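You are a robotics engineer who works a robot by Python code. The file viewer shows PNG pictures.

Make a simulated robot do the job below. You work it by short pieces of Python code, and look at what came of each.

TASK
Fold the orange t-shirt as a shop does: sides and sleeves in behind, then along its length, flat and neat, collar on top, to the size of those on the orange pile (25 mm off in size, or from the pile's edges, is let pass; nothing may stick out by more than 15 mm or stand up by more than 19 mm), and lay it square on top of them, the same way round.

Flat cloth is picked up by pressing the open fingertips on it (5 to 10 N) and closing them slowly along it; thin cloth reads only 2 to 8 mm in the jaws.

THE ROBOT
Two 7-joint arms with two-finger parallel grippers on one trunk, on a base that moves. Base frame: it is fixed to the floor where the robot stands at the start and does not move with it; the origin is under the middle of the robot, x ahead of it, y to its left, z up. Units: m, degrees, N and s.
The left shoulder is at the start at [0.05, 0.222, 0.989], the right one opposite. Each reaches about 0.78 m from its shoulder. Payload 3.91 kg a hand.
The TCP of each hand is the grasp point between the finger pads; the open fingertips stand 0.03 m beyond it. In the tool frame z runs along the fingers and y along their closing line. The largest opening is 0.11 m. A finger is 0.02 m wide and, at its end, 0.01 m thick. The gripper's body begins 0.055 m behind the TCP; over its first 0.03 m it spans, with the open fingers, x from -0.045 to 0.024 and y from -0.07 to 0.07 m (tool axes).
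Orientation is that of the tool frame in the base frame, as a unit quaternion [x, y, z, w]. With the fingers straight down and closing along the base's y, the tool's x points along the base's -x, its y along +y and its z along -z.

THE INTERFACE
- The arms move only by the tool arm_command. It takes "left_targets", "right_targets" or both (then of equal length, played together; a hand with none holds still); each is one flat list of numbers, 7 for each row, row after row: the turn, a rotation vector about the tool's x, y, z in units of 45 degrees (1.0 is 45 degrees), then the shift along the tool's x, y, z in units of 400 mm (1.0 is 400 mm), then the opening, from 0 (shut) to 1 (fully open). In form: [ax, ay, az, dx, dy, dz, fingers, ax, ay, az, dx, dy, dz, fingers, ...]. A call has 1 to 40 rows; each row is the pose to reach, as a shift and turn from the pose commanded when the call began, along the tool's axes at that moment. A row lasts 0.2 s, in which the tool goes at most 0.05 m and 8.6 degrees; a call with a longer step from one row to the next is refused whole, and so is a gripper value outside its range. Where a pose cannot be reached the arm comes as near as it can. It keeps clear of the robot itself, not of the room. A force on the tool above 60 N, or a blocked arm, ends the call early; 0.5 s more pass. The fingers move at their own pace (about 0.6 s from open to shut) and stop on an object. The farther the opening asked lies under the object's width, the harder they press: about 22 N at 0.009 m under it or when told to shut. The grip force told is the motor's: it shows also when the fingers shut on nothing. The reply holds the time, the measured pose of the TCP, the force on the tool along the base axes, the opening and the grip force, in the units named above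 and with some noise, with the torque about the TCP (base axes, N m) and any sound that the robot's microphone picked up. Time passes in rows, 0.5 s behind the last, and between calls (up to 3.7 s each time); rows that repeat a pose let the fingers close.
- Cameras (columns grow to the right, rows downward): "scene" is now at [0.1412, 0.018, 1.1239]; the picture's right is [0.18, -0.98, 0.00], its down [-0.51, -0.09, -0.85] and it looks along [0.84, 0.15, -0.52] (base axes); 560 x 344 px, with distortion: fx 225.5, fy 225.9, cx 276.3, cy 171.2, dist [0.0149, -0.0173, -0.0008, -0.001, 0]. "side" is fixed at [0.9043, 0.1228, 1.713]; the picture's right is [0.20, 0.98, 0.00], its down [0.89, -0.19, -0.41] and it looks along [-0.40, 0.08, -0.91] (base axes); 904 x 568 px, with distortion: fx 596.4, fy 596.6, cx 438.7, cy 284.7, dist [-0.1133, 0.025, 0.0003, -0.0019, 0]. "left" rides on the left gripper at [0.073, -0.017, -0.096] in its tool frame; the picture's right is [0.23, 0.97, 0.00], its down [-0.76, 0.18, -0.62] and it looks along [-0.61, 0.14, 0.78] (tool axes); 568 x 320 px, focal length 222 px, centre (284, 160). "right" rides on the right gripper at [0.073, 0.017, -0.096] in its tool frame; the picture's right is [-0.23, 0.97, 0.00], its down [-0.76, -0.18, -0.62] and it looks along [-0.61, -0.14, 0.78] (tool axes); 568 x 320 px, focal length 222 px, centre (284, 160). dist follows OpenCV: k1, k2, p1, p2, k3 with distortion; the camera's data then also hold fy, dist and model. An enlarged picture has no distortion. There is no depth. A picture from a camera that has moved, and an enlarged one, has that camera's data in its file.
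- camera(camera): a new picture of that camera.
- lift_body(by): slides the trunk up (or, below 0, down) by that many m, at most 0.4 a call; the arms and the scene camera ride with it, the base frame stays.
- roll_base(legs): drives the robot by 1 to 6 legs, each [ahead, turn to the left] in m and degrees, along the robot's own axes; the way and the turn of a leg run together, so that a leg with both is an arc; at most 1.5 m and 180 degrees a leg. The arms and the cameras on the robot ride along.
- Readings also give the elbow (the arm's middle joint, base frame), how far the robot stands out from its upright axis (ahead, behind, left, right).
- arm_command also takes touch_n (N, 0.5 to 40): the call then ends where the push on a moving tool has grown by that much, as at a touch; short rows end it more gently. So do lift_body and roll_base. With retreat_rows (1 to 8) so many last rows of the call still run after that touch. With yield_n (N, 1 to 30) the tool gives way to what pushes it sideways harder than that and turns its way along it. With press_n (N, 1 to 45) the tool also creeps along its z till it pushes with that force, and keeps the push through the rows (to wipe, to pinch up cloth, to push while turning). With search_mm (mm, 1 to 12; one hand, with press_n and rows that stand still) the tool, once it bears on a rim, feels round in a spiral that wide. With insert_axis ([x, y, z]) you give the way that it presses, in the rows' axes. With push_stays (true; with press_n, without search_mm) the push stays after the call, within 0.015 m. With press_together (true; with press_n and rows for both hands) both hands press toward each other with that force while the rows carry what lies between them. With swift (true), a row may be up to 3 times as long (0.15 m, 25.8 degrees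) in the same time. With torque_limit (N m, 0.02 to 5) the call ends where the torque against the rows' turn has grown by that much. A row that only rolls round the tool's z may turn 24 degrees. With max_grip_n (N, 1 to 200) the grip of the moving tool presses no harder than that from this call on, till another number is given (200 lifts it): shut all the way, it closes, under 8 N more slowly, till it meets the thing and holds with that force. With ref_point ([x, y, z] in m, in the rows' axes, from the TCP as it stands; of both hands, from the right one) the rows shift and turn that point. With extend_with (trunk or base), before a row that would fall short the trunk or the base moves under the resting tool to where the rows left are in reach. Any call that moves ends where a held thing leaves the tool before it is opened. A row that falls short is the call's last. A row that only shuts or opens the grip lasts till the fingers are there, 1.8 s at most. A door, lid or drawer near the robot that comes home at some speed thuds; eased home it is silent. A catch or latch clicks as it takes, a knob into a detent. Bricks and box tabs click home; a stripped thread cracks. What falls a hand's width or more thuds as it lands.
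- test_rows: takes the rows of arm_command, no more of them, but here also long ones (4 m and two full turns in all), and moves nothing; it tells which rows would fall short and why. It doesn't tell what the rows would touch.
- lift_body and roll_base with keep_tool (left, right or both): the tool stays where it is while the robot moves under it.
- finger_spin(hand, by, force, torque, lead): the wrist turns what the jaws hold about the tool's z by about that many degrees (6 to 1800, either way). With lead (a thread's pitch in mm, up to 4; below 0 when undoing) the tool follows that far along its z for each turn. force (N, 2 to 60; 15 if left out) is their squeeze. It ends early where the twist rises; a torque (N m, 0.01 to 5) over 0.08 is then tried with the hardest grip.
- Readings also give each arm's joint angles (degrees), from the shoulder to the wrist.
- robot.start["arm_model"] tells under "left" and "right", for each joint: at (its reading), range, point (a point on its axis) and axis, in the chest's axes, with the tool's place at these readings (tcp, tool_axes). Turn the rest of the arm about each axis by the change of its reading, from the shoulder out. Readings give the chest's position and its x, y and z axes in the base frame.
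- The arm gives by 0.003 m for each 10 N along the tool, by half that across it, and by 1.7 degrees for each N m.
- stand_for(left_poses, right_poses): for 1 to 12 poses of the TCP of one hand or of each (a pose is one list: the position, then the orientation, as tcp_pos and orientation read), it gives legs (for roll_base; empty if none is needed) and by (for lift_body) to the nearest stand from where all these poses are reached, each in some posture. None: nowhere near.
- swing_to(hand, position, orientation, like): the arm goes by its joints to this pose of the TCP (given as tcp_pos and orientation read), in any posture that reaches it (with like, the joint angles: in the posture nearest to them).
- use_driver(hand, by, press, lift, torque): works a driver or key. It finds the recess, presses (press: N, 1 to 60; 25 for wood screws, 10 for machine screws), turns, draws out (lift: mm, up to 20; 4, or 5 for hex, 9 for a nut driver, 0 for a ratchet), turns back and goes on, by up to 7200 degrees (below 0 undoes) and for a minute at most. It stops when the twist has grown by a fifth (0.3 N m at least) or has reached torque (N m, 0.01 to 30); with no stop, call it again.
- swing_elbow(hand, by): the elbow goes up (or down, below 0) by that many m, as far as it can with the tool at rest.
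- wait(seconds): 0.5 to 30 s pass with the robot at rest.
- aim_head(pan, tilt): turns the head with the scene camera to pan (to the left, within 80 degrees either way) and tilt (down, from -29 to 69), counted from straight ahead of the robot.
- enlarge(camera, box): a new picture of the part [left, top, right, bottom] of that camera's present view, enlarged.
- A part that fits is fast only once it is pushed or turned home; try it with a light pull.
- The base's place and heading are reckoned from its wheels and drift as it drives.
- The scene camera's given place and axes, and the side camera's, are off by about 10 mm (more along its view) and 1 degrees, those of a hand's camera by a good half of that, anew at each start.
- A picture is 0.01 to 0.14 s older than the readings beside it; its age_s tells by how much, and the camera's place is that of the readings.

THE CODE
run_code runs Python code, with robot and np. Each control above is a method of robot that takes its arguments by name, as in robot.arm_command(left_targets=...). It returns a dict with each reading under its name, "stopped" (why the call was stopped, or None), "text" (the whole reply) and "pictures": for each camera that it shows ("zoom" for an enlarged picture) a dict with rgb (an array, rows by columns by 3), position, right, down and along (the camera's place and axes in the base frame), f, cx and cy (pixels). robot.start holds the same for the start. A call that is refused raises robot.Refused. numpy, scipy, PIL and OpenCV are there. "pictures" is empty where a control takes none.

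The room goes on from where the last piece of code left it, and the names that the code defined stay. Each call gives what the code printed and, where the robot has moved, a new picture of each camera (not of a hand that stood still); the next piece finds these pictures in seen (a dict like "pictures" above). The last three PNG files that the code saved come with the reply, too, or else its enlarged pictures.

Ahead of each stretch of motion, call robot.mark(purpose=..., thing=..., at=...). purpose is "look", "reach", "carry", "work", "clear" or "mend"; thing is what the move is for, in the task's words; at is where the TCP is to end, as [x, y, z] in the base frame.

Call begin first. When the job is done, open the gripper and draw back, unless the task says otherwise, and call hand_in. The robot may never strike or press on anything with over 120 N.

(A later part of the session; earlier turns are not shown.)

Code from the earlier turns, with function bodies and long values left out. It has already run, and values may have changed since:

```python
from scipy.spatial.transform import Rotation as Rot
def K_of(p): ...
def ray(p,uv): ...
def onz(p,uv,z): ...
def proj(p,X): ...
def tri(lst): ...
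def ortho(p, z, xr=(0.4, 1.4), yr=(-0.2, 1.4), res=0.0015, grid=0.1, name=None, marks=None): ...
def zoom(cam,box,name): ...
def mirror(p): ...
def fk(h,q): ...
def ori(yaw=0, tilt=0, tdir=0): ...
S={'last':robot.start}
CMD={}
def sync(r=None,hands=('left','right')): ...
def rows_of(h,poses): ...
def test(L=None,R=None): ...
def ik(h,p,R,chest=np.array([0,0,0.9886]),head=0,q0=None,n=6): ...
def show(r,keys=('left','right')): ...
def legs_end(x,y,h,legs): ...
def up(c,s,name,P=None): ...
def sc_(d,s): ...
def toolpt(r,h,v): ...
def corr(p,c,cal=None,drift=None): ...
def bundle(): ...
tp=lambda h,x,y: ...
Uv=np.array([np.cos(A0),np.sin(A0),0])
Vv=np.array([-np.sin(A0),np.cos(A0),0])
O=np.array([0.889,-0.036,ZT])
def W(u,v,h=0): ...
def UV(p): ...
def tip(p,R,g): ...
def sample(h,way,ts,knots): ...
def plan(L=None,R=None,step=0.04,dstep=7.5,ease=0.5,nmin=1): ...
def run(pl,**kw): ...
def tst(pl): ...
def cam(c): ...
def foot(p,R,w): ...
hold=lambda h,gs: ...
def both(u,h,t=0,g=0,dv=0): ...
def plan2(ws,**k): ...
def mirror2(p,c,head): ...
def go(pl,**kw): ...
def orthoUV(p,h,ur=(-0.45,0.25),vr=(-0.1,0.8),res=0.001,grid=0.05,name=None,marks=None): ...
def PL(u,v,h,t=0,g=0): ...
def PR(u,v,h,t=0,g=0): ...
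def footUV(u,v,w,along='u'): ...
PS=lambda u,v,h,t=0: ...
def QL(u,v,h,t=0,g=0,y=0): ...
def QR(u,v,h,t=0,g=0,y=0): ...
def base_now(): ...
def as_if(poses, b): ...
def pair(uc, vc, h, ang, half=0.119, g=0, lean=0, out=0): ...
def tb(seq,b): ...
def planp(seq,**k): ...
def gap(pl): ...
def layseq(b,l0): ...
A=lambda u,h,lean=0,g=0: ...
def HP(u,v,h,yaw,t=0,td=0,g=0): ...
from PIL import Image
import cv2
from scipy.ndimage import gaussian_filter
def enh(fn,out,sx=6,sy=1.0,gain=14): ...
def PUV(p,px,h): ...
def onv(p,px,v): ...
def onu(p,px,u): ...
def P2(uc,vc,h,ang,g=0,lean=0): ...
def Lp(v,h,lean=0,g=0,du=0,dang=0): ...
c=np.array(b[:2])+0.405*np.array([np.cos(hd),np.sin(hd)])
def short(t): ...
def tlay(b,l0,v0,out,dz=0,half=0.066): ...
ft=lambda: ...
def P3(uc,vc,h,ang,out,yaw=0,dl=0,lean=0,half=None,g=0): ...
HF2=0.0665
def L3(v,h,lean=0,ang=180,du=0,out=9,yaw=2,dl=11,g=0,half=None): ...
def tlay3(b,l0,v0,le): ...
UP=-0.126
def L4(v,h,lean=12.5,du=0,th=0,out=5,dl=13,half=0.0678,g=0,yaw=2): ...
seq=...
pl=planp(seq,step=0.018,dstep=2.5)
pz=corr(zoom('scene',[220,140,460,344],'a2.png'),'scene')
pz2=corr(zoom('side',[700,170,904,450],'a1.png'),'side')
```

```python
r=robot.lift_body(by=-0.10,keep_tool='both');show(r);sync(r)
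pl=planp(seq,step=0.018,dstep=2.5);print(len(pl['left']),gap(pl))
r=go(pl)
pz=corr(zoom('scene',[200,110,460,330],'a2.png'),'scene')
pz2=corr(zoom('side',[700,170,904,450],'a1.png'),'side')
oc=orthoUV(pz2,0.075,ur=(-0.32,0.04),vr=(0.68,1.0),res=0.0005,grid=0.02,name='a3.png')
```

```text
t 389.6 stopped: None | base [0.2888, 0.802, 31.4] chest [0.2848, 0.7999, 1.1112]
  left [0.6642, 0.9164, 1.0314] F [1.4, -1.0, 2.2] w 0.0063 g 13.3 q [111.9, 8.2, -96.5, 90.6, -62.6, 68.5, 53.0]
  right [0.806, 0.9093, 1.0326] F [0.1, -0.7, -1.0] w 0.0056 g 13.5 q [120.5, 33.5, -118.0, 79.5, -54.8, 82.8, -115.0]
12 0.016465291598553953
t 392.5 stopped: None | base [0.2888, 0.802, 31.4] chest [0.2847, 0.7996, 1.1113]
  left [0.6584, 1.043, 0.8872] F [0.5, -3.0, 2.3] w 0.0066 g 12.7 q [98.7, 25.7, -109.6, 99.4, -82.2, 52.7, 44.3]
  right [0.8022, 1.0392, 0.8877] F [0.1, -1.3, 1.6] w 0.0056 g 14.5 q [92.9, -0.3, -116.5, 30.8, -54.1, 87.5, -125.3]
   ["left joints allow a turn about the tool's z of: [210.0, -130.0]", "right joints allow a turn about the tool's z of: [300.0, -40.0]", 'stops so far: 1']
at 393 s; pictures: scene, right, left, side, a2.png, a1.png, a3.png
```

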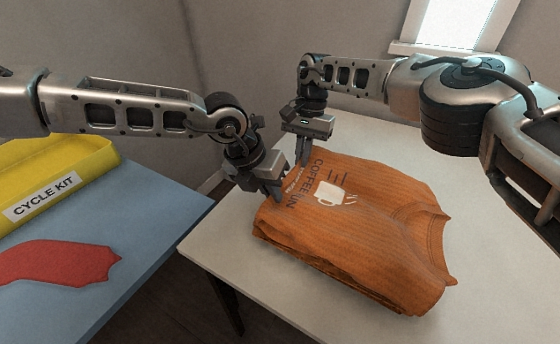

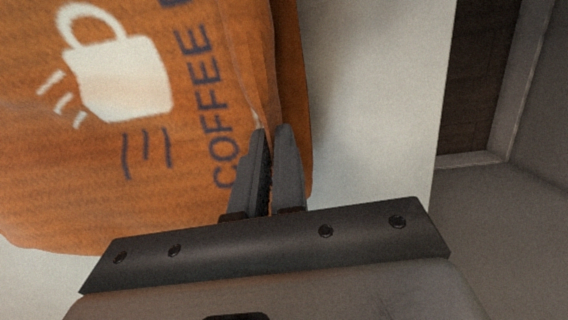

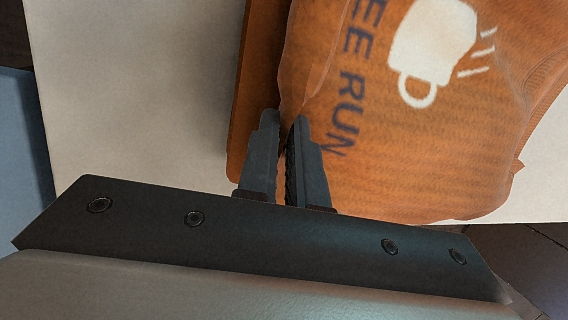

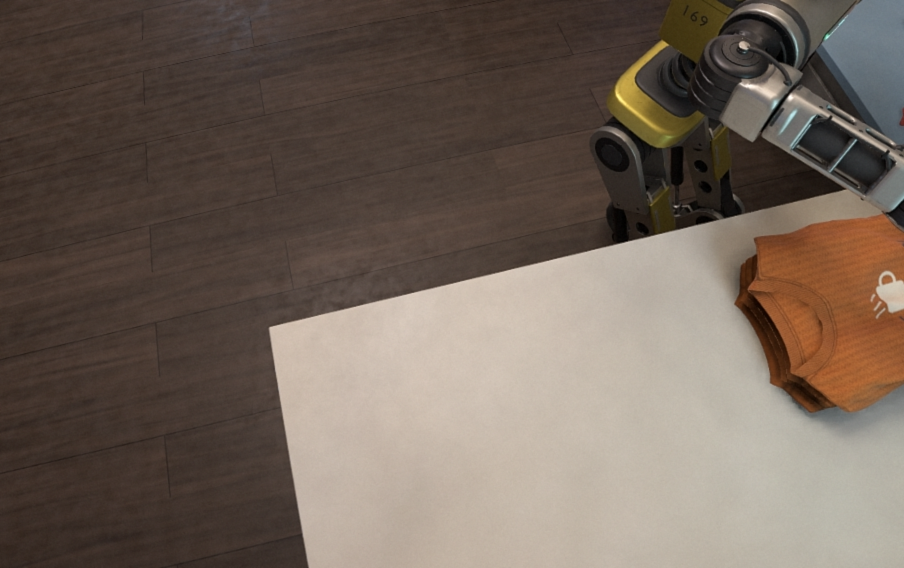

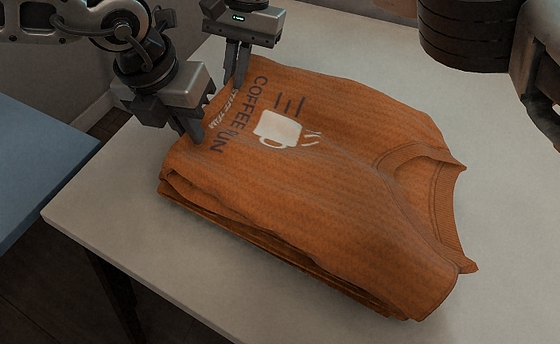

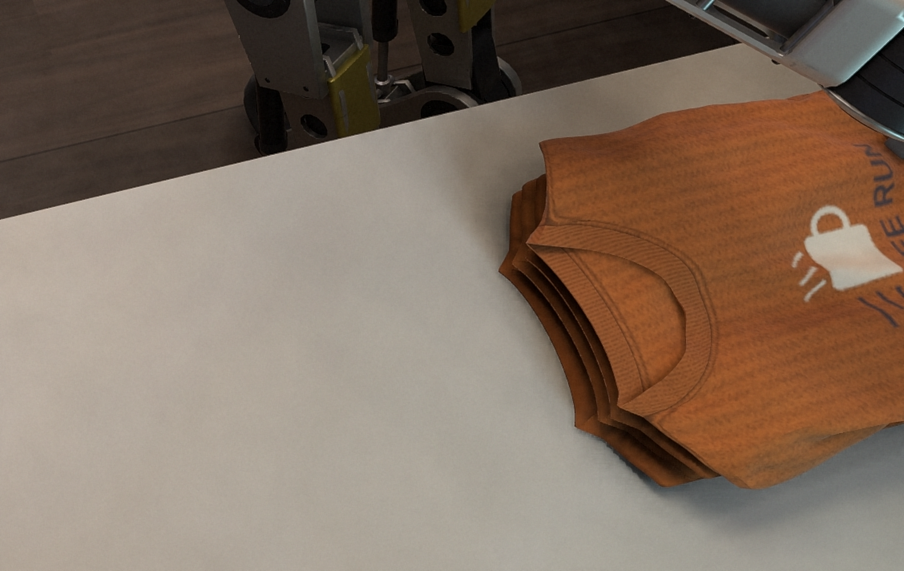

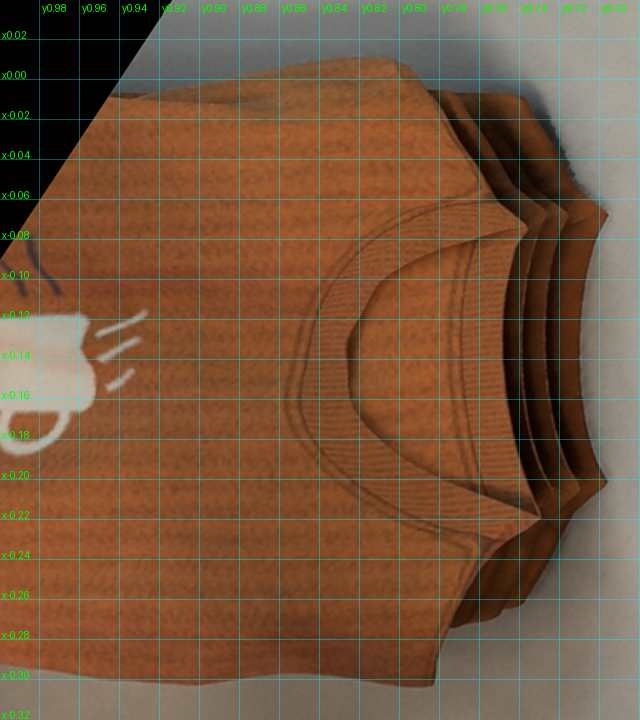

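```python
zs_raw=robot.enlarge(camera='side',box=[724,190,904,430])['pictures']['zoom']
zc=corr(robot.enlarge(camera='scene',box=[240,130,470,330])['pictures']['zoom'],'scene')
Image.fromarray(zs_raw['rgb']).save('a1.png');Image.fromarray(zc['rgb']).resize((1120,688),Image.LANCZOS).save('a2.png')
print(zs_raw['rgb'].shape,zc['rgb'].shape)
pc=cam('scene');ps=cam('side')
# table edges in the robot's present frame and in the side camera's
o=orthoUV(pc,0.002,ur=(-0.42,0.10),vr=(0.65,1.30),res=0.001,grid=0.05,name='t1.png')
o=orthoUV(ps,0.002,ur=(-0.42,0.10),vr=(0.65,1.30),res=0.001,grid=0.05,name='t2.png')
Image.fromarray(np.hstack([np.array(Image.open('t1.png')),np.array(Image.open('t2.png'))])).save('a3.png')
Image.open('a1.png').save('b1.png');Image.open('a2.png').save('b2.png');Image.open('a3.png').save('b3.png')
```

```text
(571, 904, 3) (344, 560, 3)
at 393 s; pictures: b1.png, b2.png, b3.png
```

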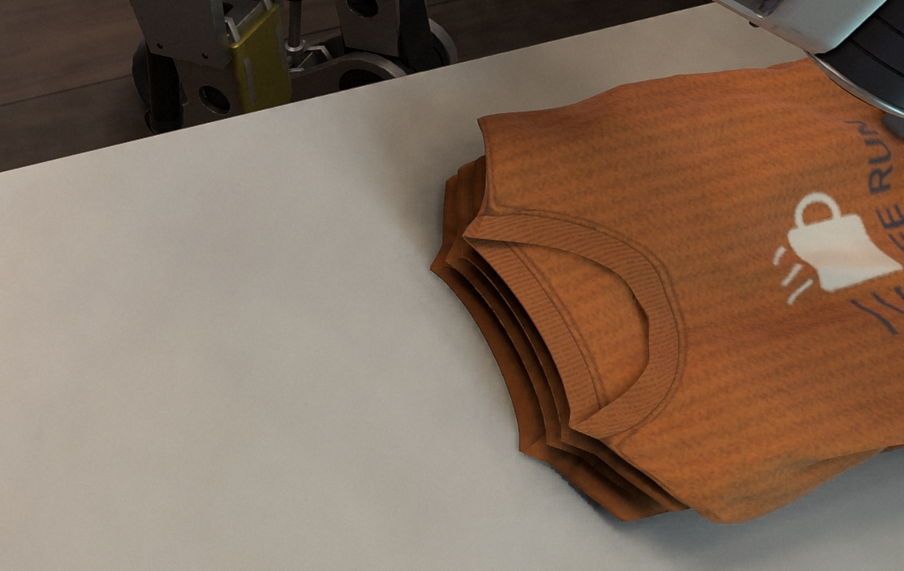

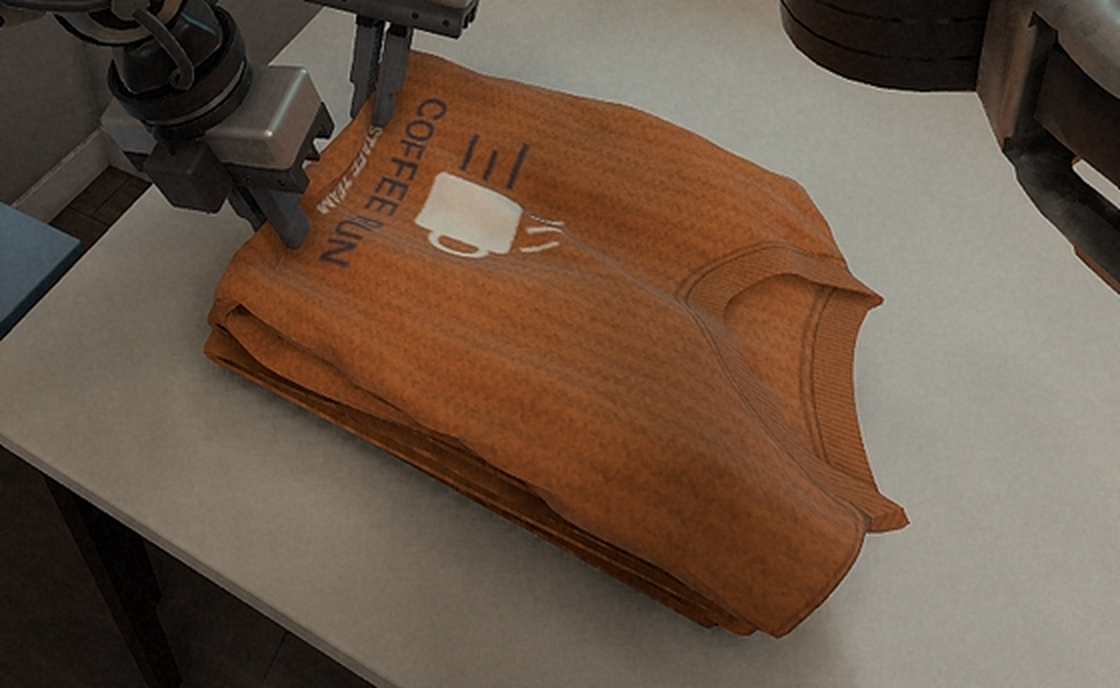

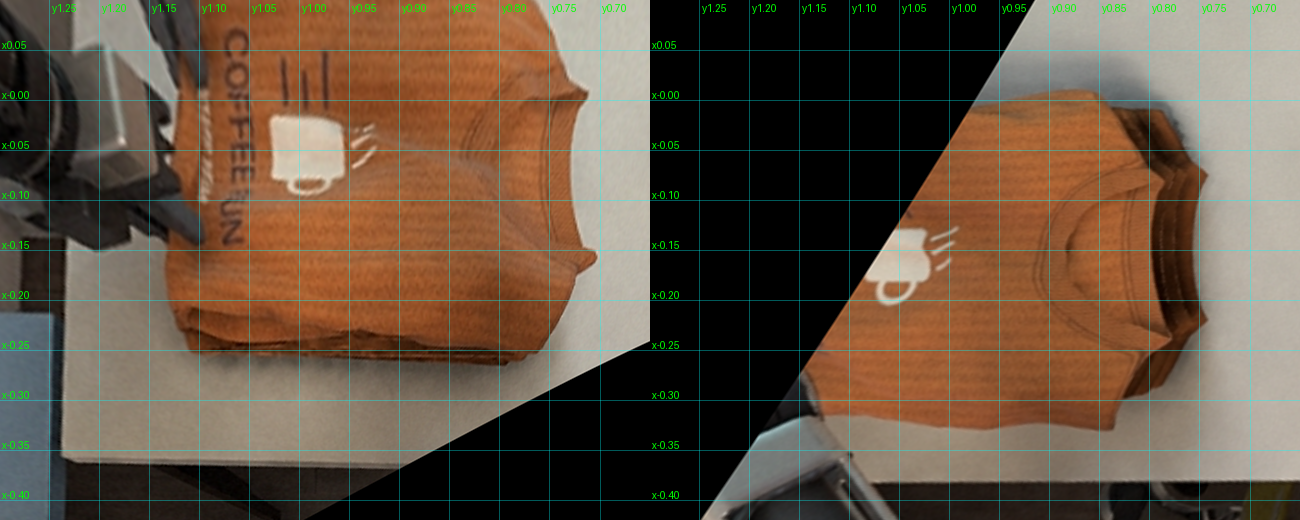

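```python
def side_drift(p,du,dv,dth,c=(-0.14,0.93)):
    q=corr(p,'side');Rz=Rot.from_euler('z',dth,degrees=True);C=W(c[0],c[1],0)
    q['position']=C+Rz.apply(np.array(q['position'])-C)+du*np.array(Uv)+dv*np.array(Vv)
    for k in('right','down','along'): q[k]=Rz.apply(q[k])
    return q
F={'tipN':((463,234),(906,521)),'tipF':((569,426),(883,300)),'shN':((478,119),(777,637)),'steam1':((789,303),(560,227)),'steam2':((782,285),(557,231)),'steam3':((775,264),(557,243)),'mugTF':((824,291),(522,209)),'bar1':((856,301),(526,145))}
for dv in(-0.012,-0.008,-0.004,0):
    zs=side_drift(zs_raw,0.016,dv,-1.0);out=[]
    for k,(a,b) in F.items():
        X,e=tri([(zs,a),(zc,np.array(b)/2)]);out.append(f'{k} {np.round(UV(X),3)} {e[0]}')
    print(dv,' | '.join(out))
```

```text
-0.012 tipN [-0.206  0.732  0.065] 0.0058 | tipF [-0.06   0.737  0.061] 0.0046 | shN [-0.288  0.784  0.067] 0.0047 | steam1 [-0.099  0.924  0.069] 0.0036 | steam2 [-0.111  0.924  0.075] 0.0053 | steam3 [-0.126  0.922  0.081] 0.0046 | mugTF [-0.1    0.95   0.073] 0.0041 | bar1 [-0.081  0.953  0.101] 0.0142
-0.008 tipN [-0.207  0.733  0.067] 0.0045 | tipF [-0.061  0.739  0.062] 0.0033 | shN [-0.288  0.786  0.07 ] 0.0035 | steam1 [-0.1    0.925  0.071] 0.0023 | steam2 [-0.111  0.925  0.077] 0.004 | steam3 [-0.126  0.923  0.082] 0.0033 | mugTF [-0.1    0.951  0.075] 0.0028 | bar1 [-0.081  0.954  0.103] 0.0129
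-0.004 tipN [-0.207  0.735  0.069] 0.0033 | tipF [-0.061  0.74   0.064] 0.002 | shN [-0.288  0.787  0.072] 0.0023 | steam1 [-0.1    0.926  0.073] 0.001 | steam2 [-0.112  0.926  0.078] 0.0027 | steam3 [-0.126  0.924  0.084] 0.002 | mugTF [-0.101  0.951  0.077] 0.0015 | bar1 [-0.081  0.955  0.104] 0.0115
0 tipN [-0.207  0.737  0.071] 0.002 | tipF [-0.062  0.742  0.066] 0.0007 | shN [-0.289  0.788  0.074] 0.0011 | steam1 [-0.1    0.927  0.074] 0.0004 | steam2 [-0.112  0.927  0.08 ] 0.0013 | steam3 [-0.126  0.925  0.086] 0.0006 | mugTF [-0.101  0.952  0.079] 0.0002 | bar1 [-0.082  0.956  0.106] 0.0102
at 393 s; pictures: none, as the robot has not moved
```

```python
from scipy.ndimage import map_coordinates,uniform_filter,median_filter
import matplotlib; matplotlib.use('Agg'); import matplotlib.pyplot as plt
def samp(p,U,V,h):
    X=O+U[...,None]*np.array(Uv)+V[...,None]*np.array(Vv)+np.array([0,0,1.0])*(h[...,None] if np.ndim(h) else h)
    uv=proj(p,X.reshape(-1,3))-0.0
    g=p['rgb'][...,0].astype(float)+0.5*p['rgb'][...,1]
    ok=(uv[:,0]>1)&(uv[:,0]<g.shape[1]-2)&(uv[:,1]>1)&(uv[:,1]<g.shape[0]-2)
    return map_coordinates(np.log(g+5),[uv[:,1]-0.5,uv[:,0]-0.5],order=1).reshape(U.shape),ok.reshape(U.shape)
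def heightmap(pa,pb,ur=(-0.31,0.05),vr=(0.72,1.12),res=0.001,hs=np.arange(0.05,0.112,0.001),win=(17,31),name='hm.png'):
    us=np.arange(ur[1],ur[0],-res);vs=np.arange(vr[1],vr[0],-res);U,V=np.meshgrid(us,vs,indexing='ij');C=[]
    for h in hs:
        (a,oa),(b,ob)=samp(pa,U,V,h),samp(pb,U,V,h)
        a=gaussian_filter(a,0.9)-gaussian_filter(a,4);b=gaussian_filter(b,0.9)-gaussian_filter(b,4)
        a=np.clip(a,-.06,.06);b=np.clip(b,-.06,.06)
        c=uniform_filter(a*b,win)/np.sqrt(uniform_filter(a*a,win)*uniform_filter(b*b,win)+1e-12)
        C.append(np.where(oa&ob,c,0))
    C=np.array(C)
    # semi-global smoothing
    cost=1-C;agg=np.zeros_like(cost);n=len(hs);pen=np.minimum(0.5*np.abs(np.arange(n)[:,None]-np.arange(n)[None]),6)
    for ax in(1,2):
        for d in(1,-1):
            cs=np.moveaxis(cost,ax,1)[:,::d];A=np.empty_like(cs);A[:,0]=cs[:,0]
            for i in range(1,cs.shape[1]):
                m=(A[None,:,i-1]+pen[:,:,None]*(1 if ax==1 else 2)).min(1);A[:,i]=cs[:,i]+m-m.min(0)
            agg+=np.moveaxis(A[:,::d],1,ax)
    k=agg.argmin(0);H=hs[k];q=np.take_along_axis(C,k[None],0)[0]
    fig,ax=plt.subplots(figsize=(10,8));im=ax.imshow(np.where(q>0.25,H*1000,np.nan),extent=(vr[1],vr[0],ur[0],ur[1]),cmap='turbo',vmin=55,vmax=105);plt.colorbar(im);ax.grid(alpha=.3);fig.tight_layout();fig.savefig(name,dpi=90);plt.close(fig)
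    return us,vs,H,q
zs=side_drift(zs_raw,0.016,0.002,-1.0)
us,vs,H,q=heightmap(zs,zc)
```

```text
Traceback (most recent call last):
  File "code133", line 2, in <module>
    import matplotlib; matplotlib.use('Agg'); import matplotlib.pyplot as plt
    ^^^^^^^^^^^^^^^^^
ModuleNotFoundError: No module named 'matplotlib'
at 393 s; pictures: none, as the robot has not moved
```

```python
from scipy.ndimage import map_coordinates,uniform_filter,median_filter
def samp(p,U,V,h):
    X=O+U[...,None]*np.array(Uv)+V[...,None]*np.array(Vv)+np.array([0,0,1.0])*(h[...,None] if np.ndim(h) else h)
    D=X.reshape(-1,3)-np.array(p['position']);z=D@np.array(p['along'])
    if 'dist' in p and np.any(p['dist']): uv=proj(p,X.reshape(-1,3))
    else:
        K=K_of(p);uv=np.stack([K[0,0]*(D@np.array(p['right']))/z+K[0,2],K[1,1]*(D@np.array(p['down']))/z+K[1,2]],1)
    if '_g' not in p: p['_g']=np.log(p['rgb'][...,0].astype(float)+0.5*p['rgb'][...,1]+5)
    g=p['_g'];ok=(uv[:,0]>1)&(uv[:,0]<g.shape[1]-2)&(uv[:,1]>1)&(uv[:,1]<g.shape[0]-2)
    return map_coordinates(g,[uv[:,1]-0.5,uv[:,0]-0.5],order=1).reshape(U.shape),ok.reshape(U.shape)
def draw_h(us,vs,H,q,name,lo=0.055,hi=0.105,k=2,qmin=0.25):
    im=cv2.applyColorMap(np.clip((H-lo)/(hi-lo)*255,0,255).astype(np.uint8),cv2.COLORMAP_TURBO)[...,::-1].copy();im[q<qmin]//=4
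    im=cv2.resize(im,None,fx=k,fy=k,interpolation=cv2.INTER_NEAREST)
    for i in range(10,len(us),25):
        for j in range(10,len(vs),25):
            if q[i,j]>qmin: cv2.putText(im,str(int(round(H[i,j]*1000))),(j*k-8,i*k+4),0,0.42,(0,0,0),1,cv2.LINE_AA)
        cv2.putText(im,f'{us[i]:.3f}',(0,i*k-8),0,0.35,(255,255,255),1,cv2.LINE_AA)
    for j in range(10,len(vs),50): cv2.putText(im,f'{vs[j]:.3f}',(j*k-14,im.shape[0]-4),0,0.38,(255,255,255),1,cv2.LINE_AA)
    Image.fromarray(im).save(name)
def heightmap(pa,pb,ur=(-0.31,0.05),vr=(0.72,1.12),res=0.001,hs=np.arange(0.05,0.112,0.001),win=(17,31),name='hm.png'):
    us=np.arange(ur[1],ur[0],-res);vs=np.arange(vr[1],vr[0],-res);U,V=np.meshgrid(us,vs,indexing='ij');C=[]
    for h in hs:
        (a,oa),(b,ob)=samp(pa,U,V,h),samp(pb,U,V,h)
        a=gaussian_filter(a,0.9)-gaussian_filter(a,4);b=gaussian_filter(b,0.9)-gaussian_filter(b,4)
        a=np.clip(a,-.06,.06);b=np.clip(b,-.06,.06)
        c=uniform_filter(a*b,win)/np.sqrt(np.maximum(uniform_filter(a*a,win)*uniform_filter(b*b,win),1e-14))
        C.append(np.where(oa&ob,c,0))
    C=np.array(C,np.float32);cost=1-C;agg=np.zeros_like(cost);n=len(hs);pen=np.minimum(0.4*np.abs(np.arange(n)[:,None]-np.arange(n)[None]),8).astype(np.float32)
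    for ax in(1,2):
        for d in(1,-1):
            cs=np.moveaxis(cost,ax,1)[:,::d];A=np.empty_like(cs);A[:,0]=cs[:,0]
            for i in range(1,cs.shape[1]):
                m=(A[None,:,i-1]+pen[:,:,None]*(1 if ax==1 else 2)).min(1);A[:,i]=cs[:,i]+m-m.min(0)
            agg+=np.moveaxis(A[:,::d],1,ax)
    k=agg.argmin(0);H=hs[k];q=np.take_along_axis(C,k[None],0)[0]
    draw_h(us,vs,H,q,name);return us,vs,H,q
zs=side_drift(zs_raw,0.016,0.002,-1.0)
us,vs,H,q=heightmap(zs,zc)
```

```text
at 393 s; pictures: hm.png
```

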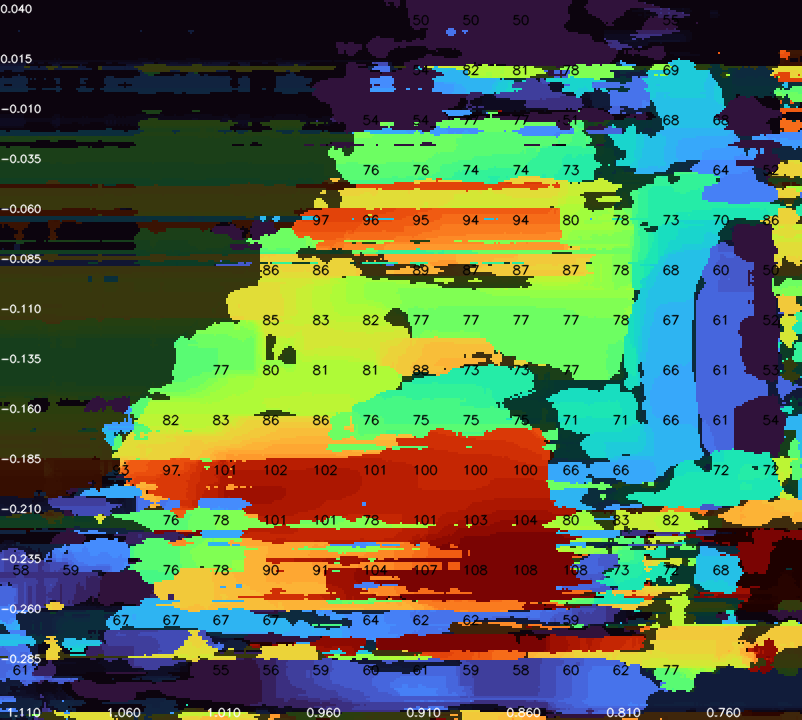

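```python
def tiles(c,box,nx,ny,fix):
    l,t,r_,b=box;w=(r_-l)/nx;h=(b-t)/ny;out=[]
    for i in range(nx):
        for j in range(ny):
            bx=[int(l+i*w-2),int(t+j*h-2),int(l+(i+1)*w+2),int(t+(j+1)*h+2)]
            W_,H_={'scene':(560,344),'side':(904,568),'left':(568,320),'right':(568,320)}[c]
            bx=[max(0,bx[0]),max(0,bx[1]),min(W_,bx[2]),min(H_,bx[3])]
            out.append(fix(robot.enlarge(camera=c,box=bx)['pictures']['zoom']))
    return out
def sampT(T,U,V,h):
    acc=np.zeros(U.shape);best=np.full(U.shape,-1.0)
    X=(O+U[...,None]*np.array(Uv)+V[...,None]*np.array(Vv)+np.array([0,0,1.0])*(h[...,None] if np.ndim(h) else h)).reshape(-1,3)
    for p in T:
        D=X-np.array(p['position']);z=D@np.array(p['along']);K=K_of(p)
        x=(K[0,0]*(D@np.array(p['right']))/z+K[0,2]-0.5).reshape(U.shape).astype(np.float32);y=(K[1,1]*(D@np.array(p['down']))/z+K[1,2]-0.5).reshape(U.shape).astype(np.float32)
        if '_g' not in p: p['_g']=np.log(p['rgb'][...,0].astype(np.float32)+0.5*p['rgb'][...,1]+5).astype(np.float32)
        g=p['_g'];m=np.minimum(np.minimum(x,g.shape[1]-1-x),np.minimum(y,g.shape[0]-1-y))
        s=cv2.remap(g,x,y,cv2.INTER_LINEAR,borderMode=cv2.BORDER_REPLICATE);w=m>best;acc[w]=s[w];best[w]=m[w]
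    return acc.astype(np.float32),best>1
def heightT(Ta,Tb,ur=(-0.31,0.05),vr=(0.72,1.12),res=0.0006,hs=np.arange(0.05,0.115,0.0005),win=(17,37),name='hm.png',sub=3,qmin=0.25):
    us=np.arange(ur[1],ur[0],-res);vs=np.arange(vr[1],vr[0],-res);U,V=np.meshgrid(us,vs,indexing='ij');C=[]
    def f(a):
        a=cv2.GaussianBlur(a,(0,0),1.2);return np.clip(a-cv2.GaussianBlur(a,(0,0),sigmaX=5,sigmaY=0.01),-.04,.04)
    bl=lambda a: cv2.blur(a,(win[1],win[0]))
    for h in hs:
        (a,oa),(b,ob)=sampT(Ta,U,V,h),sampT(Tb,U,V,h);a=f(a);b=f(b)
        C.append(np.where(oa&ob,bl(a*b)/np.sqrt(np.maximum(bl(a*a)*bl(b*b),1e-14)),0)[::sub,::sub])
    C=np.array(C,np.float32);C2=uniform_filter(C,(2,3,5));k=C2.argmax(0);H=median_filter(hs[k],5);q=C2.max(0)
    us,vs=us[::sub],vs[::sub]
    im=cv2.applyColorMap(np.clip((H-0.055)/0.05*255,0,255).astype(np.uint8),cv2.COLORMAP_TURBO)[...,::-1].copy();im[q<qmin]//=4
    kk=4;im=cv2.resize(im,None,fx=kk,fy=kk,interpolation=cv2.INTER_NEAREST)
    for i in range(5,len(us),8):
        for j in range(8,len(vs),12):
            if q[i,j]>qmin: cv2.putText(im,str(int(round(H[i,j]*1000))),(j*kk-8,i*kk+4),0,0.42,(0,0,0),1,cv2.LINE_AA)
        cv2.putText(im,f'{us[i]:.3f}',(0,i*kk+4),0,0.35,(255,255,255),1,cv2.LINE_AA)
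    for j in range(8,len(vs),24): cv2.putText(im,f'{vs[j]:.3f}',(j*kk-14,im.shape[0]-4),0,0.38,(255,255,255),1,cv2.LINE_AA)
    Image.fromarray(im).save(name);return us,vs,H,q
Tc=tiles('scene',[250,140,465,320],2,3,lambda p:corr(p,'scene'))
Ts_raw=tiles('side',[740,205,904,420],1,2,lambda p:p)
best=None
for dv in(0.0,0.001,0.002,0.003,0.004):
    Ts=[side_drift(p,0.016,dv,-1.0) for p in Ts_raw]
    us,vs,H,q=heightT(Ts,Tc,ur=(-0.24,-0.03),vr=(0.84,0.94),name='t.png');print(dv,np.percentile(q,[25,50,75]))
```

```text
0.0 [0.3668 0.4442 0.5596]
0.001 [0.3907 0.4737 0.5784]
0.002 [0.3881 0.4657 0.5901]
0.003 [0.3803 0.4818 0.6236]
0.004 [0.3491 0.4473 0.6257]
at 393 s; pictures: t.png
```

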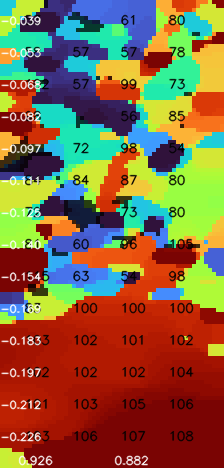

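```python
def P5(uc,vc,h,ang=180,out=20,my=0,lean=0,dl=0,half=0.0635,g=0,th=0):
    res=[];a=np.radians(ang+1.7);ax=np.array([np.cos(a),np.sin(a),0])
    for s,yw in((1,ang),(-1,ang-180)):
        d=np.array([np.cos(np.radians(ang)),np.sin(np.radians(ang))])*half*s
        Rm=Rot.from_euler('z',s*my,degrees=True)*Rot.from_rotvec(ax*np.radians(lean+s*dl))*ori(yw+1.7,out,ang+1.7+(180 if s>0 else 0))
        res.append(tip(W(uc+d[0],vc+d[1],h),Rm,g))
    return res
def tseq(seq,b=None,dz=0):
    L=[s[0] for s in seq];R=[s[1] for s in seq]
    if b is not None: L,R=as_if(L,b),as_if(R,b)
    if dz: L=[(p-[0,0,dz],Q,g) for p,Q,g in L];R=[(p-[0,0,dz],Q,g) for p,Q,g in R]
    return short(test(L,R))
for v in(0.86,0.90,0.94):
    for ang in(180,165):
        for my in(0,30):
            seq=[P5(UP,1.01,0.17,out=18,lean=5),P5(UP,0.96,0.26,out=20,lean=3),P5(UP,v,0.36,ang,20,0),P5(UP,v,0.425,ang,20,0),P5(UP,v,0.425,ang,20,my)]
            print(v,ang,my,tseq(seq,dz=0.12))
```

```text
0.86 180 0 OK
0.86 180 30 OK
0.86 165 0 OK
0.86 165 30 OK
0.9 180 0 OK
0.9 180 30 OK
0.9 165 0 OK
0.9 165 30 OK
0.94 180 0 OK
0.94 180 30 OK
0.94 165 0 OK
0.94 165 30 OK
at 393 s; pictures: scene, side
```

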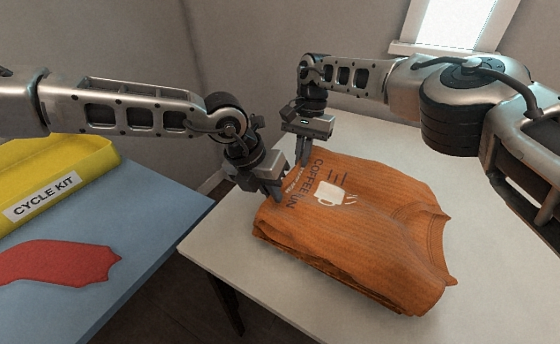

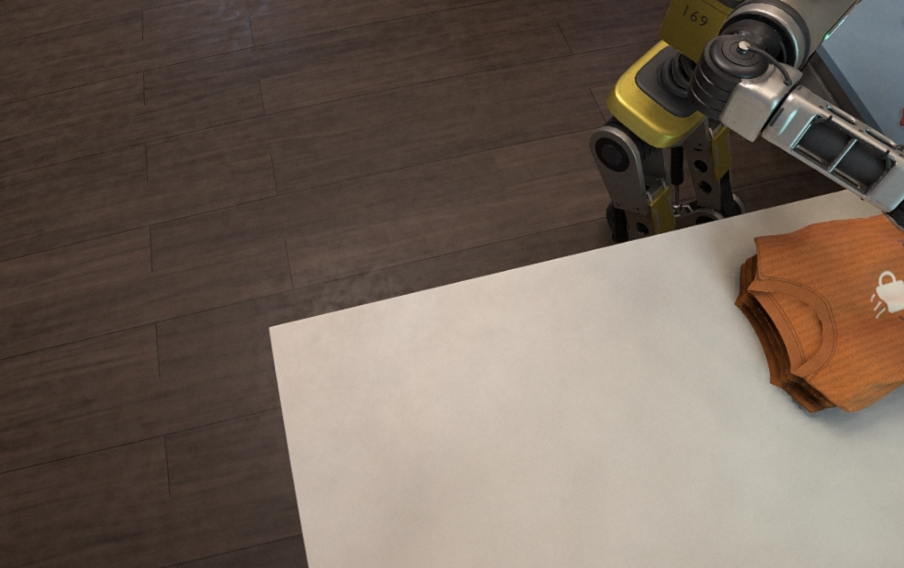

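```python
import inspect
ps=cam('side');pc=cam('scene')
Image.fromarray(ps['rgb']).save('a.png');Image.fromarray(pc['rgb']).resize((1120,688)).save('b.png')
ft();print(S['last']['text'])
```

```text
[array([-0.191,  1.078,  0.082]), array([-0.061,  1.078,  0.082])]
clock: 392.5
left_tcp_pos: [0.6584, 1.043, 0.8872]
left_orientation: [0.983, 0.044, 0.12, 0.134]
left_contact_force: [0.5, -3.0, 2.3]
left_moment: [0.09, 0.15, 0.0]
left_gripper_width: 0.0066
left_grip_force: 12.7
left_joint angles: [98.7, 25.7, -109.6, 99.4, -82.2, 52.7, 44.3]
left_elbow: [0.388, 1.254, 1.146]
right_tcp_pos: [0.8022, 1.0392, 0.8877]
right_orientation: [-0.03, 0.992, -0.006, -0.12]
right_contact_force: [0.1, -1.3, 1.6]
right_moment: [0.05, -0.14, -0.09]
right_gripper_width: 0.0056
right_grip_force: 14.5
right_joint angles: [92.9, -0.3, -116.5, 30.8, -54.1, 87.5, -125.3]
right_elbow: [0.687, 0.808, 1.117]
left joints allow a turn about the tool's z of: [210.0, -130.0]
right joints allow a turn about the tool's z of: [300.0, -40.0]
trunk travel left (down, up): [-0.351, 0.132]
robot x, y, heading: [0.2888, 0.802, 31.4]
stands out: [0.66, 0.29, 0.4, 0.29]
chest position: [0.2847, 0.7996, 1.1113]
chest axes: [[0.8543, 0.5198, 0.0004], [-0.5198, 0.8543, 0.0003], [-0.0002, -0.0004, 1.0]]
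head pan, tilt: [-1.8, 43.0]
stops so far: 1
at 393 s; pictures: a.png, b.png
```

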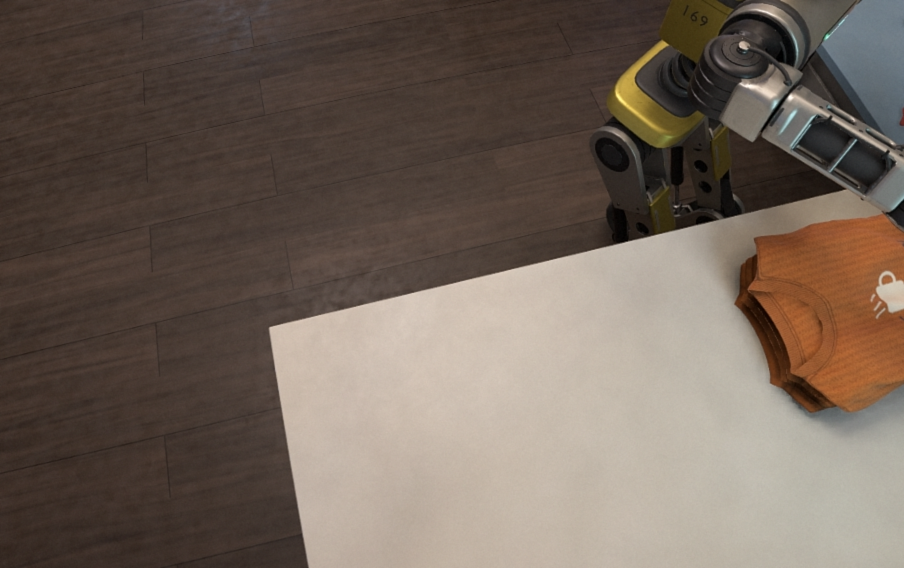

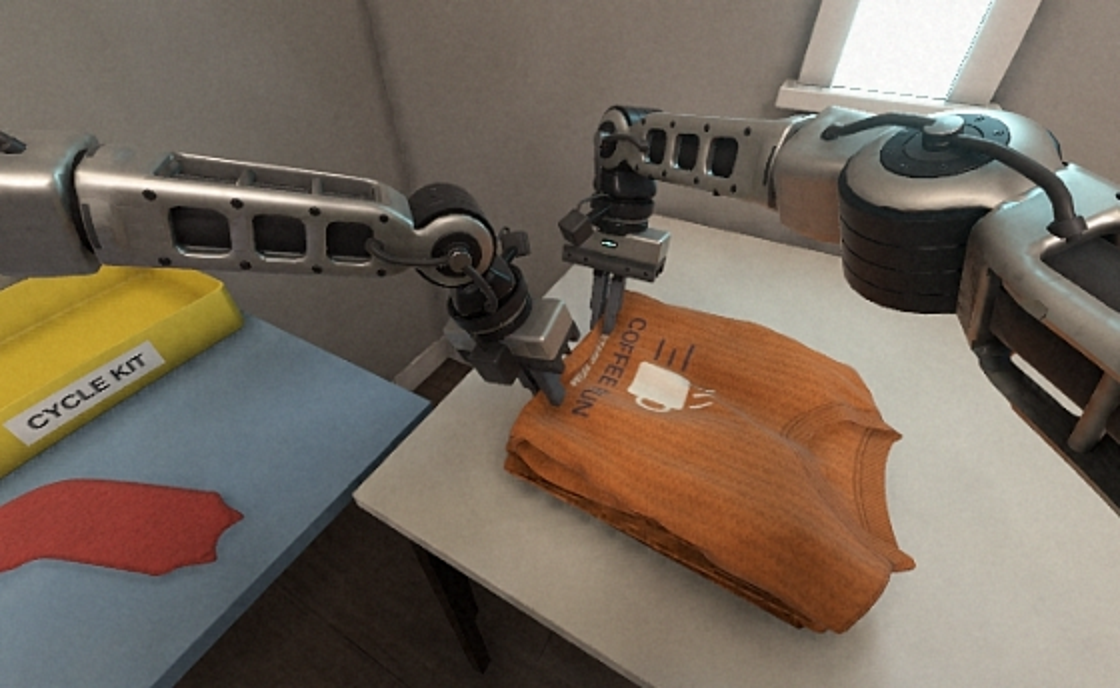

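```python
robot.mark(purpose='mend',thing='orange t-shirt',at=[float(x) for x in W(UP-0.0635,0.90,0.45)])
pl=planp([P5(UP,1.01,0.17,out=18,lean=5,dl=4),P5(UP,0.955,0.25,out=21,lean=3)],step=0.03)
print(gap(pl));r=go(pl)
if r and not r['stopped']:
    r=robot.lift_body(by=0.12);show(r)
    for h in('left','right'): CMD[h][0]=CMD[h][0]+[0,0,0.12]
    print([np.round(np.array(r[h+'_tcp_pos'])-CMD[h][0],4) for h in('left','right')])
    pl=planp([P5(UP,0.90,0.43,out=21)],step=0.03);print(gap(pl));r=go(pl)
ft()
```

```text
0.01363511771852734
t 394.7 stopped: None | base [0.2889, 0.802, 31.4] chest [0.2849, 0.8, 1.1094]
  left [0.6598, 0.9143, 1.0535] F [1.4, -1.2, 0.6] w 0.0063 g 12.3 q [121.9, 5.3, -98.0, 99.3, -76.7, 68.7, 64.4]
  right [0.8086, 0.9179, 1.0541] F [1.6, 1.3, -0.8] w 0.0053 g 13.9 q [113.9, 22.3, -114.2, 55.3, -47.1, 104.6, -119.0]
   ["left joints allow a turn about the tool's z of: [230.0, -130.0]", "right joints allow a turn about the tool's z of: [300.0, -60.0]", 'stops so far: 1']
t 397.8 stopped: the arm was blocked (the scanner: something stands in the trunk's way); the commanded pose is now the measured one | base [0.2888, 0.802, 31.4] chest [0.285, 0.8, 1.2185]
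  left [0.6604, 0.9137, 1.1654] F [1.0, -2.0, -0.4] w 0.0063 g 13.1 q [123.0, 5.1, -98.5, 98.9, -75.5, 68.2, 63.9]
  right [0.8092, 0.9182, 1.1655] F [0.3, 0.0, -0.4] w 0.0053 g 13.5 q [114.9, 21.7, -116.2, 54.8, -45.5, 104.3, -119.8]
[array([-0.0001, -0.0004, -0.0096]), array([ 0.0003, -0.0003, -0.0095])]
0.02806782516634095
t 399.6 stopped: None | base [0.2888, 0.802, 31.4] chest [0.2849, 0.8, 1.2185]
  left [0.6627, 0.8581, 1.226] F [1.2, -1.7, 1.7] w 0.0063 g 12.9 q [129.2, -5.2, -92.1, 86.5, -69.1, 77.2, 62.6]
  right [0.8101, 0.8618, 1.2259] F [0.2, -0.5, -1.7] w 0.0053 g 13.6 q [122.4, 31.3, -113.8, 61.1, -45.3, 109.7, -120.0]
  synced left [ 0.0006  0.0004 -0.009 ]
  synced right [-0.0005 -0.0003 -0.0091]
   ["left joints allow a turn about the tool's z of: [230.0, -110.0]", "right joints allow a turn about the tool's z of: [300.0, -50.0]", 'stops so far: 2']
[array([-0.189 ,  0.9004,  0.421 ]), array([-0.0629,  0.8997,  0.4209])]
at 400 s; pictures: scene, right, left, side
```

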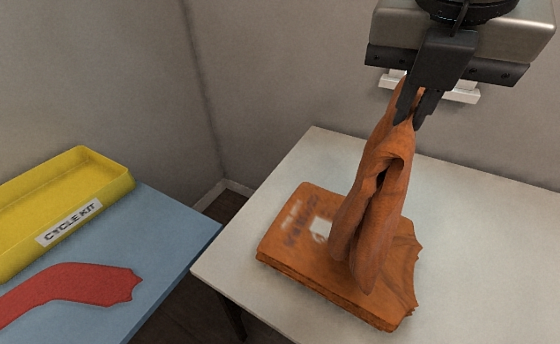

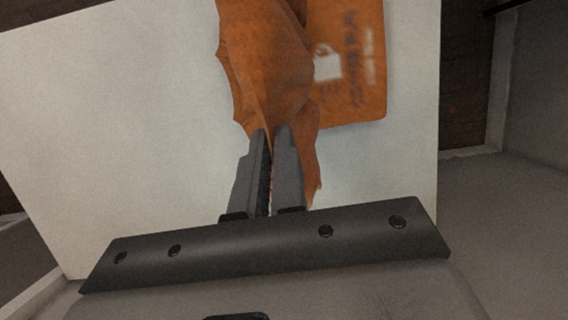

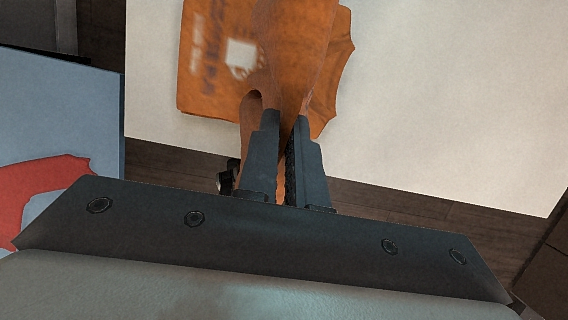

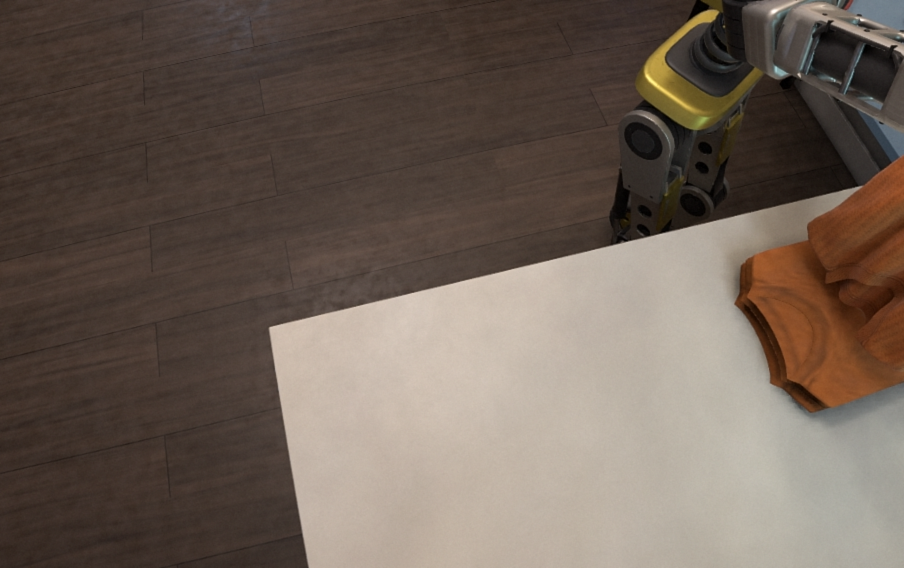

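```python
z1=zoom('scene',[290,60,470,320],'a.png');z2=zoom('side',[740,130,904,420],'b.png')
print(z1['rgb'].shape,z2['rgb'].shape)
```

```text
(344, 560, 3) (571, 904, 3)
at 402 s; pictures: a.png, b.png
```

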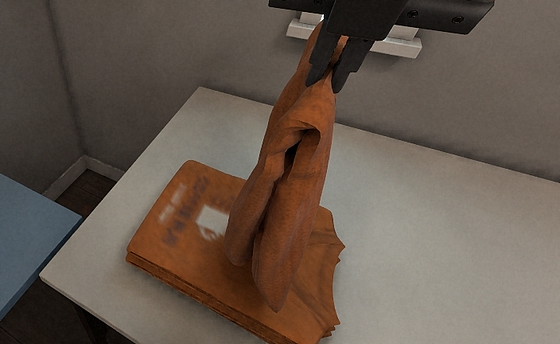

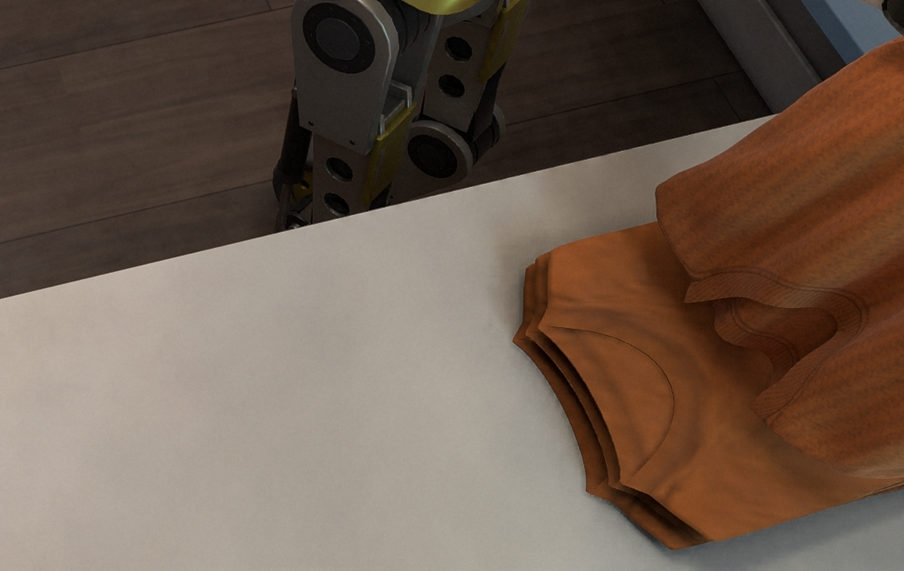

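```python
def vz(c,box,n=2,scale=1.0):
    l,t,r_,b=box;ims=[]
    for k in range(n):
        bx=[l,int(t+(b-t)*k/n),r_,int(t+(b-t)*(k+1)/n)]
        ims.append(robot.enlarge(camera=c,box=bx)['pictures']['zoom']['rgb'])
    return np.vstack(ims)
a=vz('scene',[300,70,460,300],n=2)
Image.fromarray(enh(a) if 'enh' in globals() else a).save('a.png')
b=vz('left',[170,0,400,140],n=1);c=vz('right',[170,0,400,140],n=1)
Image.fromarray(enh(np.vstack([b,c]))).resize((852,960)).save('b.png')
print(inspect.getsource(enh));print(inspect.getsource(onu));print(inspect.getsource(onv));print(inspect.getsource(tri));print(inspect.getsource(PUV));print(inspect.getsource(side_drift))
```

```text
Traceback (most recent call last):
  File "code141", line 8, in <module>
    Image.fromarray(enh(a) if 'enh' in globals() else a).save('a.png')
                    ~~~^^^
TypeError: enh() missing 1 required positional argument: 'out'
at 402 s; pictures: 671_zoom.png, 672_zoom.png
```

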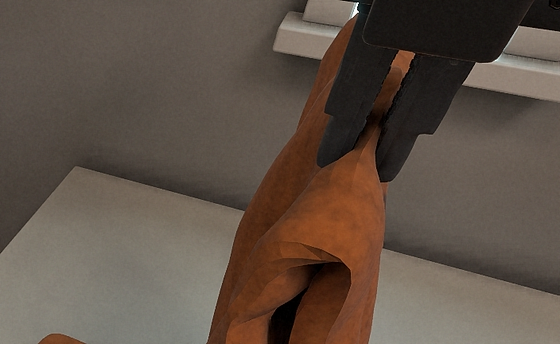

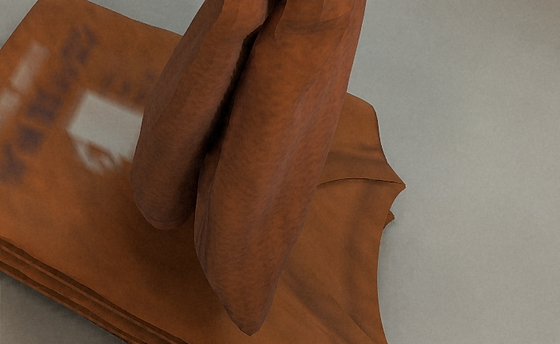

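```python
for my in (20,30,40):
  for v in (0.86,0.82,0.78,0.75):
    for lean in (0,-8):
        s=[P5(UP,v,0.42,out=21,my=my,lean=lean,half=0.062)]
        pl=planp(s)
        print(my,v,lean,round(gap(pl),3),tseq(s)[:150])
```

```text
20 0.86 0 0.029 OK
20 0.86 -8 0.026 l 1 the arm would meet the
20 0.82 0 0.029 l 1 the arm would meet the
20 0.82 -8 0.026 l 1 the arm would meet the
20 0.78 0 0.029 l 1 the arm would meet the
20 0.78 -8 0.026 l 1 the arm would meet the
20 0.75 0 0.029 l 1 the arm would meet the
20 0.75 -8 0.026 l 1 the arm would meet the
30 0.86 0 0.029 OK
30 0.86 -8 0.027 l 1 the arm would meet the
30 0.82 0 0.029 l 1 the arm would meet the
30 0.82 -8 0.027 l 1 the arm would meet the
30 0.78 0 0.029 l 1 the arm would meet the
30 0.78 -8 0.027 l 1 the arm would meet the
30 0.75 0 0.029 l 1 the arm would meet the
30 0.75 -8 0.027 l 1 the arm would meet the
40 0.86 0 0.029 l 1 the arm would meet the
40 0.86 -8 0.027 l 1 the arm would meet the
40 0.82 0 0.029 l 1 the arm would meet the
40 0.82 -8 0.027 l 1 the arm would meet the
40 0.78 0 0.029 l 1 the arm would meet the
40 0.78 -8 0.027 l 1 the arm would meet the
40 0.75 0 0.029 l 1 the arm would meet the
40 0.75 -8 0.027 l 1 the arm would meet the
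at 402 s; pictures: scene, side
```

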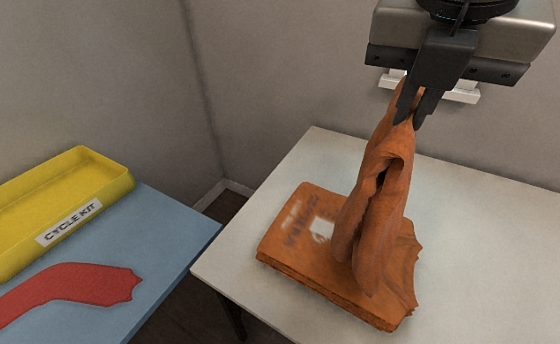

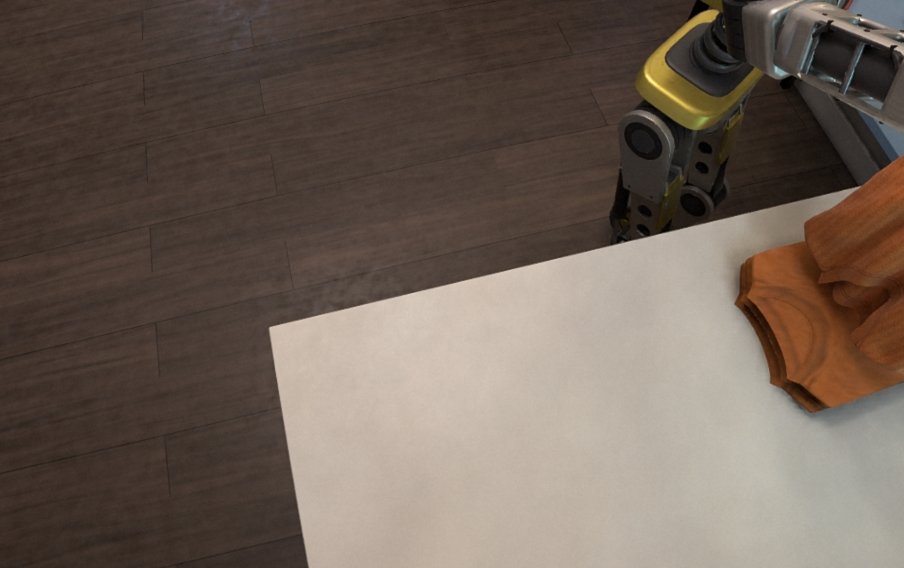

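```python
print(base_now())
def path(my,lean=0):
    return [P5(UP,0.75,0.42,out=21,my=my,lean=lean,half=0.062),P5(UP,0.75,0.35,out=21,my=my,lean=lean,half=0.062),P5(UP,0.83,0.323,out=21,my=my,lean=lean,half=0.062),P5(UP,0.89,0.28,out=21,my=my,lean=lean,half=0.062),P5(UP,0.95,0.225,out=21,my=my*0.8,lean=lean,half=0.0625)]
def path2(my):
    return [P5(UP,0.95,0.225,out=21,my=my*0.8,half=0.0625),P5(UP,1.01,0.167,out=20,my=my*0.5,lean=4),P5(UP,1.055,0.113,out=17,my=my*0.25,lean=8,dl=4),P5(UP,1.08,0.08,out=14,my=0,lean=10,dl=8,half=0.065)]
for b in [(-0.579,0.854,20),(-0.579,0.854,10),(-0.579,0.854,0),(-0.579,0.854,-10),(-0.62,0.83,20),(-0.62,0.83,10),(-0.62,0.83,0),(-0.66,0.81,29.7),(-0.66,0.81,15)]:
    print(b,'|',tseq(path(30),b)[:110],'|',tseq(path2(30),b,dz=-0.1)[:110])
```

```text
[-0.579   0.8536 29.7   ]
(-0.579, 0.854, 20) | l 1, 2, 3 the arm would meet the | r 3, 4 the arm is stretched
(-0.579, 0.854, 10) | OK | r 2, 3, 4 the arm is stretched
(-0.579, 0.854, 0) | r 5 joint 2 at its end  | r 1, 2, 3, 4 the arm is stretched
(-0.579, 0.854, -10) | l 2 the arm would meet the; r 1, 2, 3, 4, 5 joint 6 at its end  | r 1, 2, 3, 4 joint 2 at its end 
(-0.62, 0.83, 20) | l 1, 2, 3 the arm would meet the | r 2, 3, 4 the arm is stretched
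(-0.62, 0.83, 10) | r 5 the arm is stretched | r 1, 2, 3, 4 the arm is stretched
(-0.62, 0.83, 0) | l 2 the arm would meet the; r 1, 2, 3, 4, 5 joint 3, 6 at its end  | r 1, 2, 3, 4 joint 6 at its end 
(-0.66, 0.81, 29.7) | l 1, 2, 3 the arm would meet the | r 1, 2, 3, 4 the arm is stretched
(-0.66, 0.81, 15) | l 1, 2 joint 2 at its end ; r 1, 2, 3, 4, 5 joint 6 at its end  | r 1, 2, 3, 4 joint 6 at its end
at 402 s; pictures: scene, side
```

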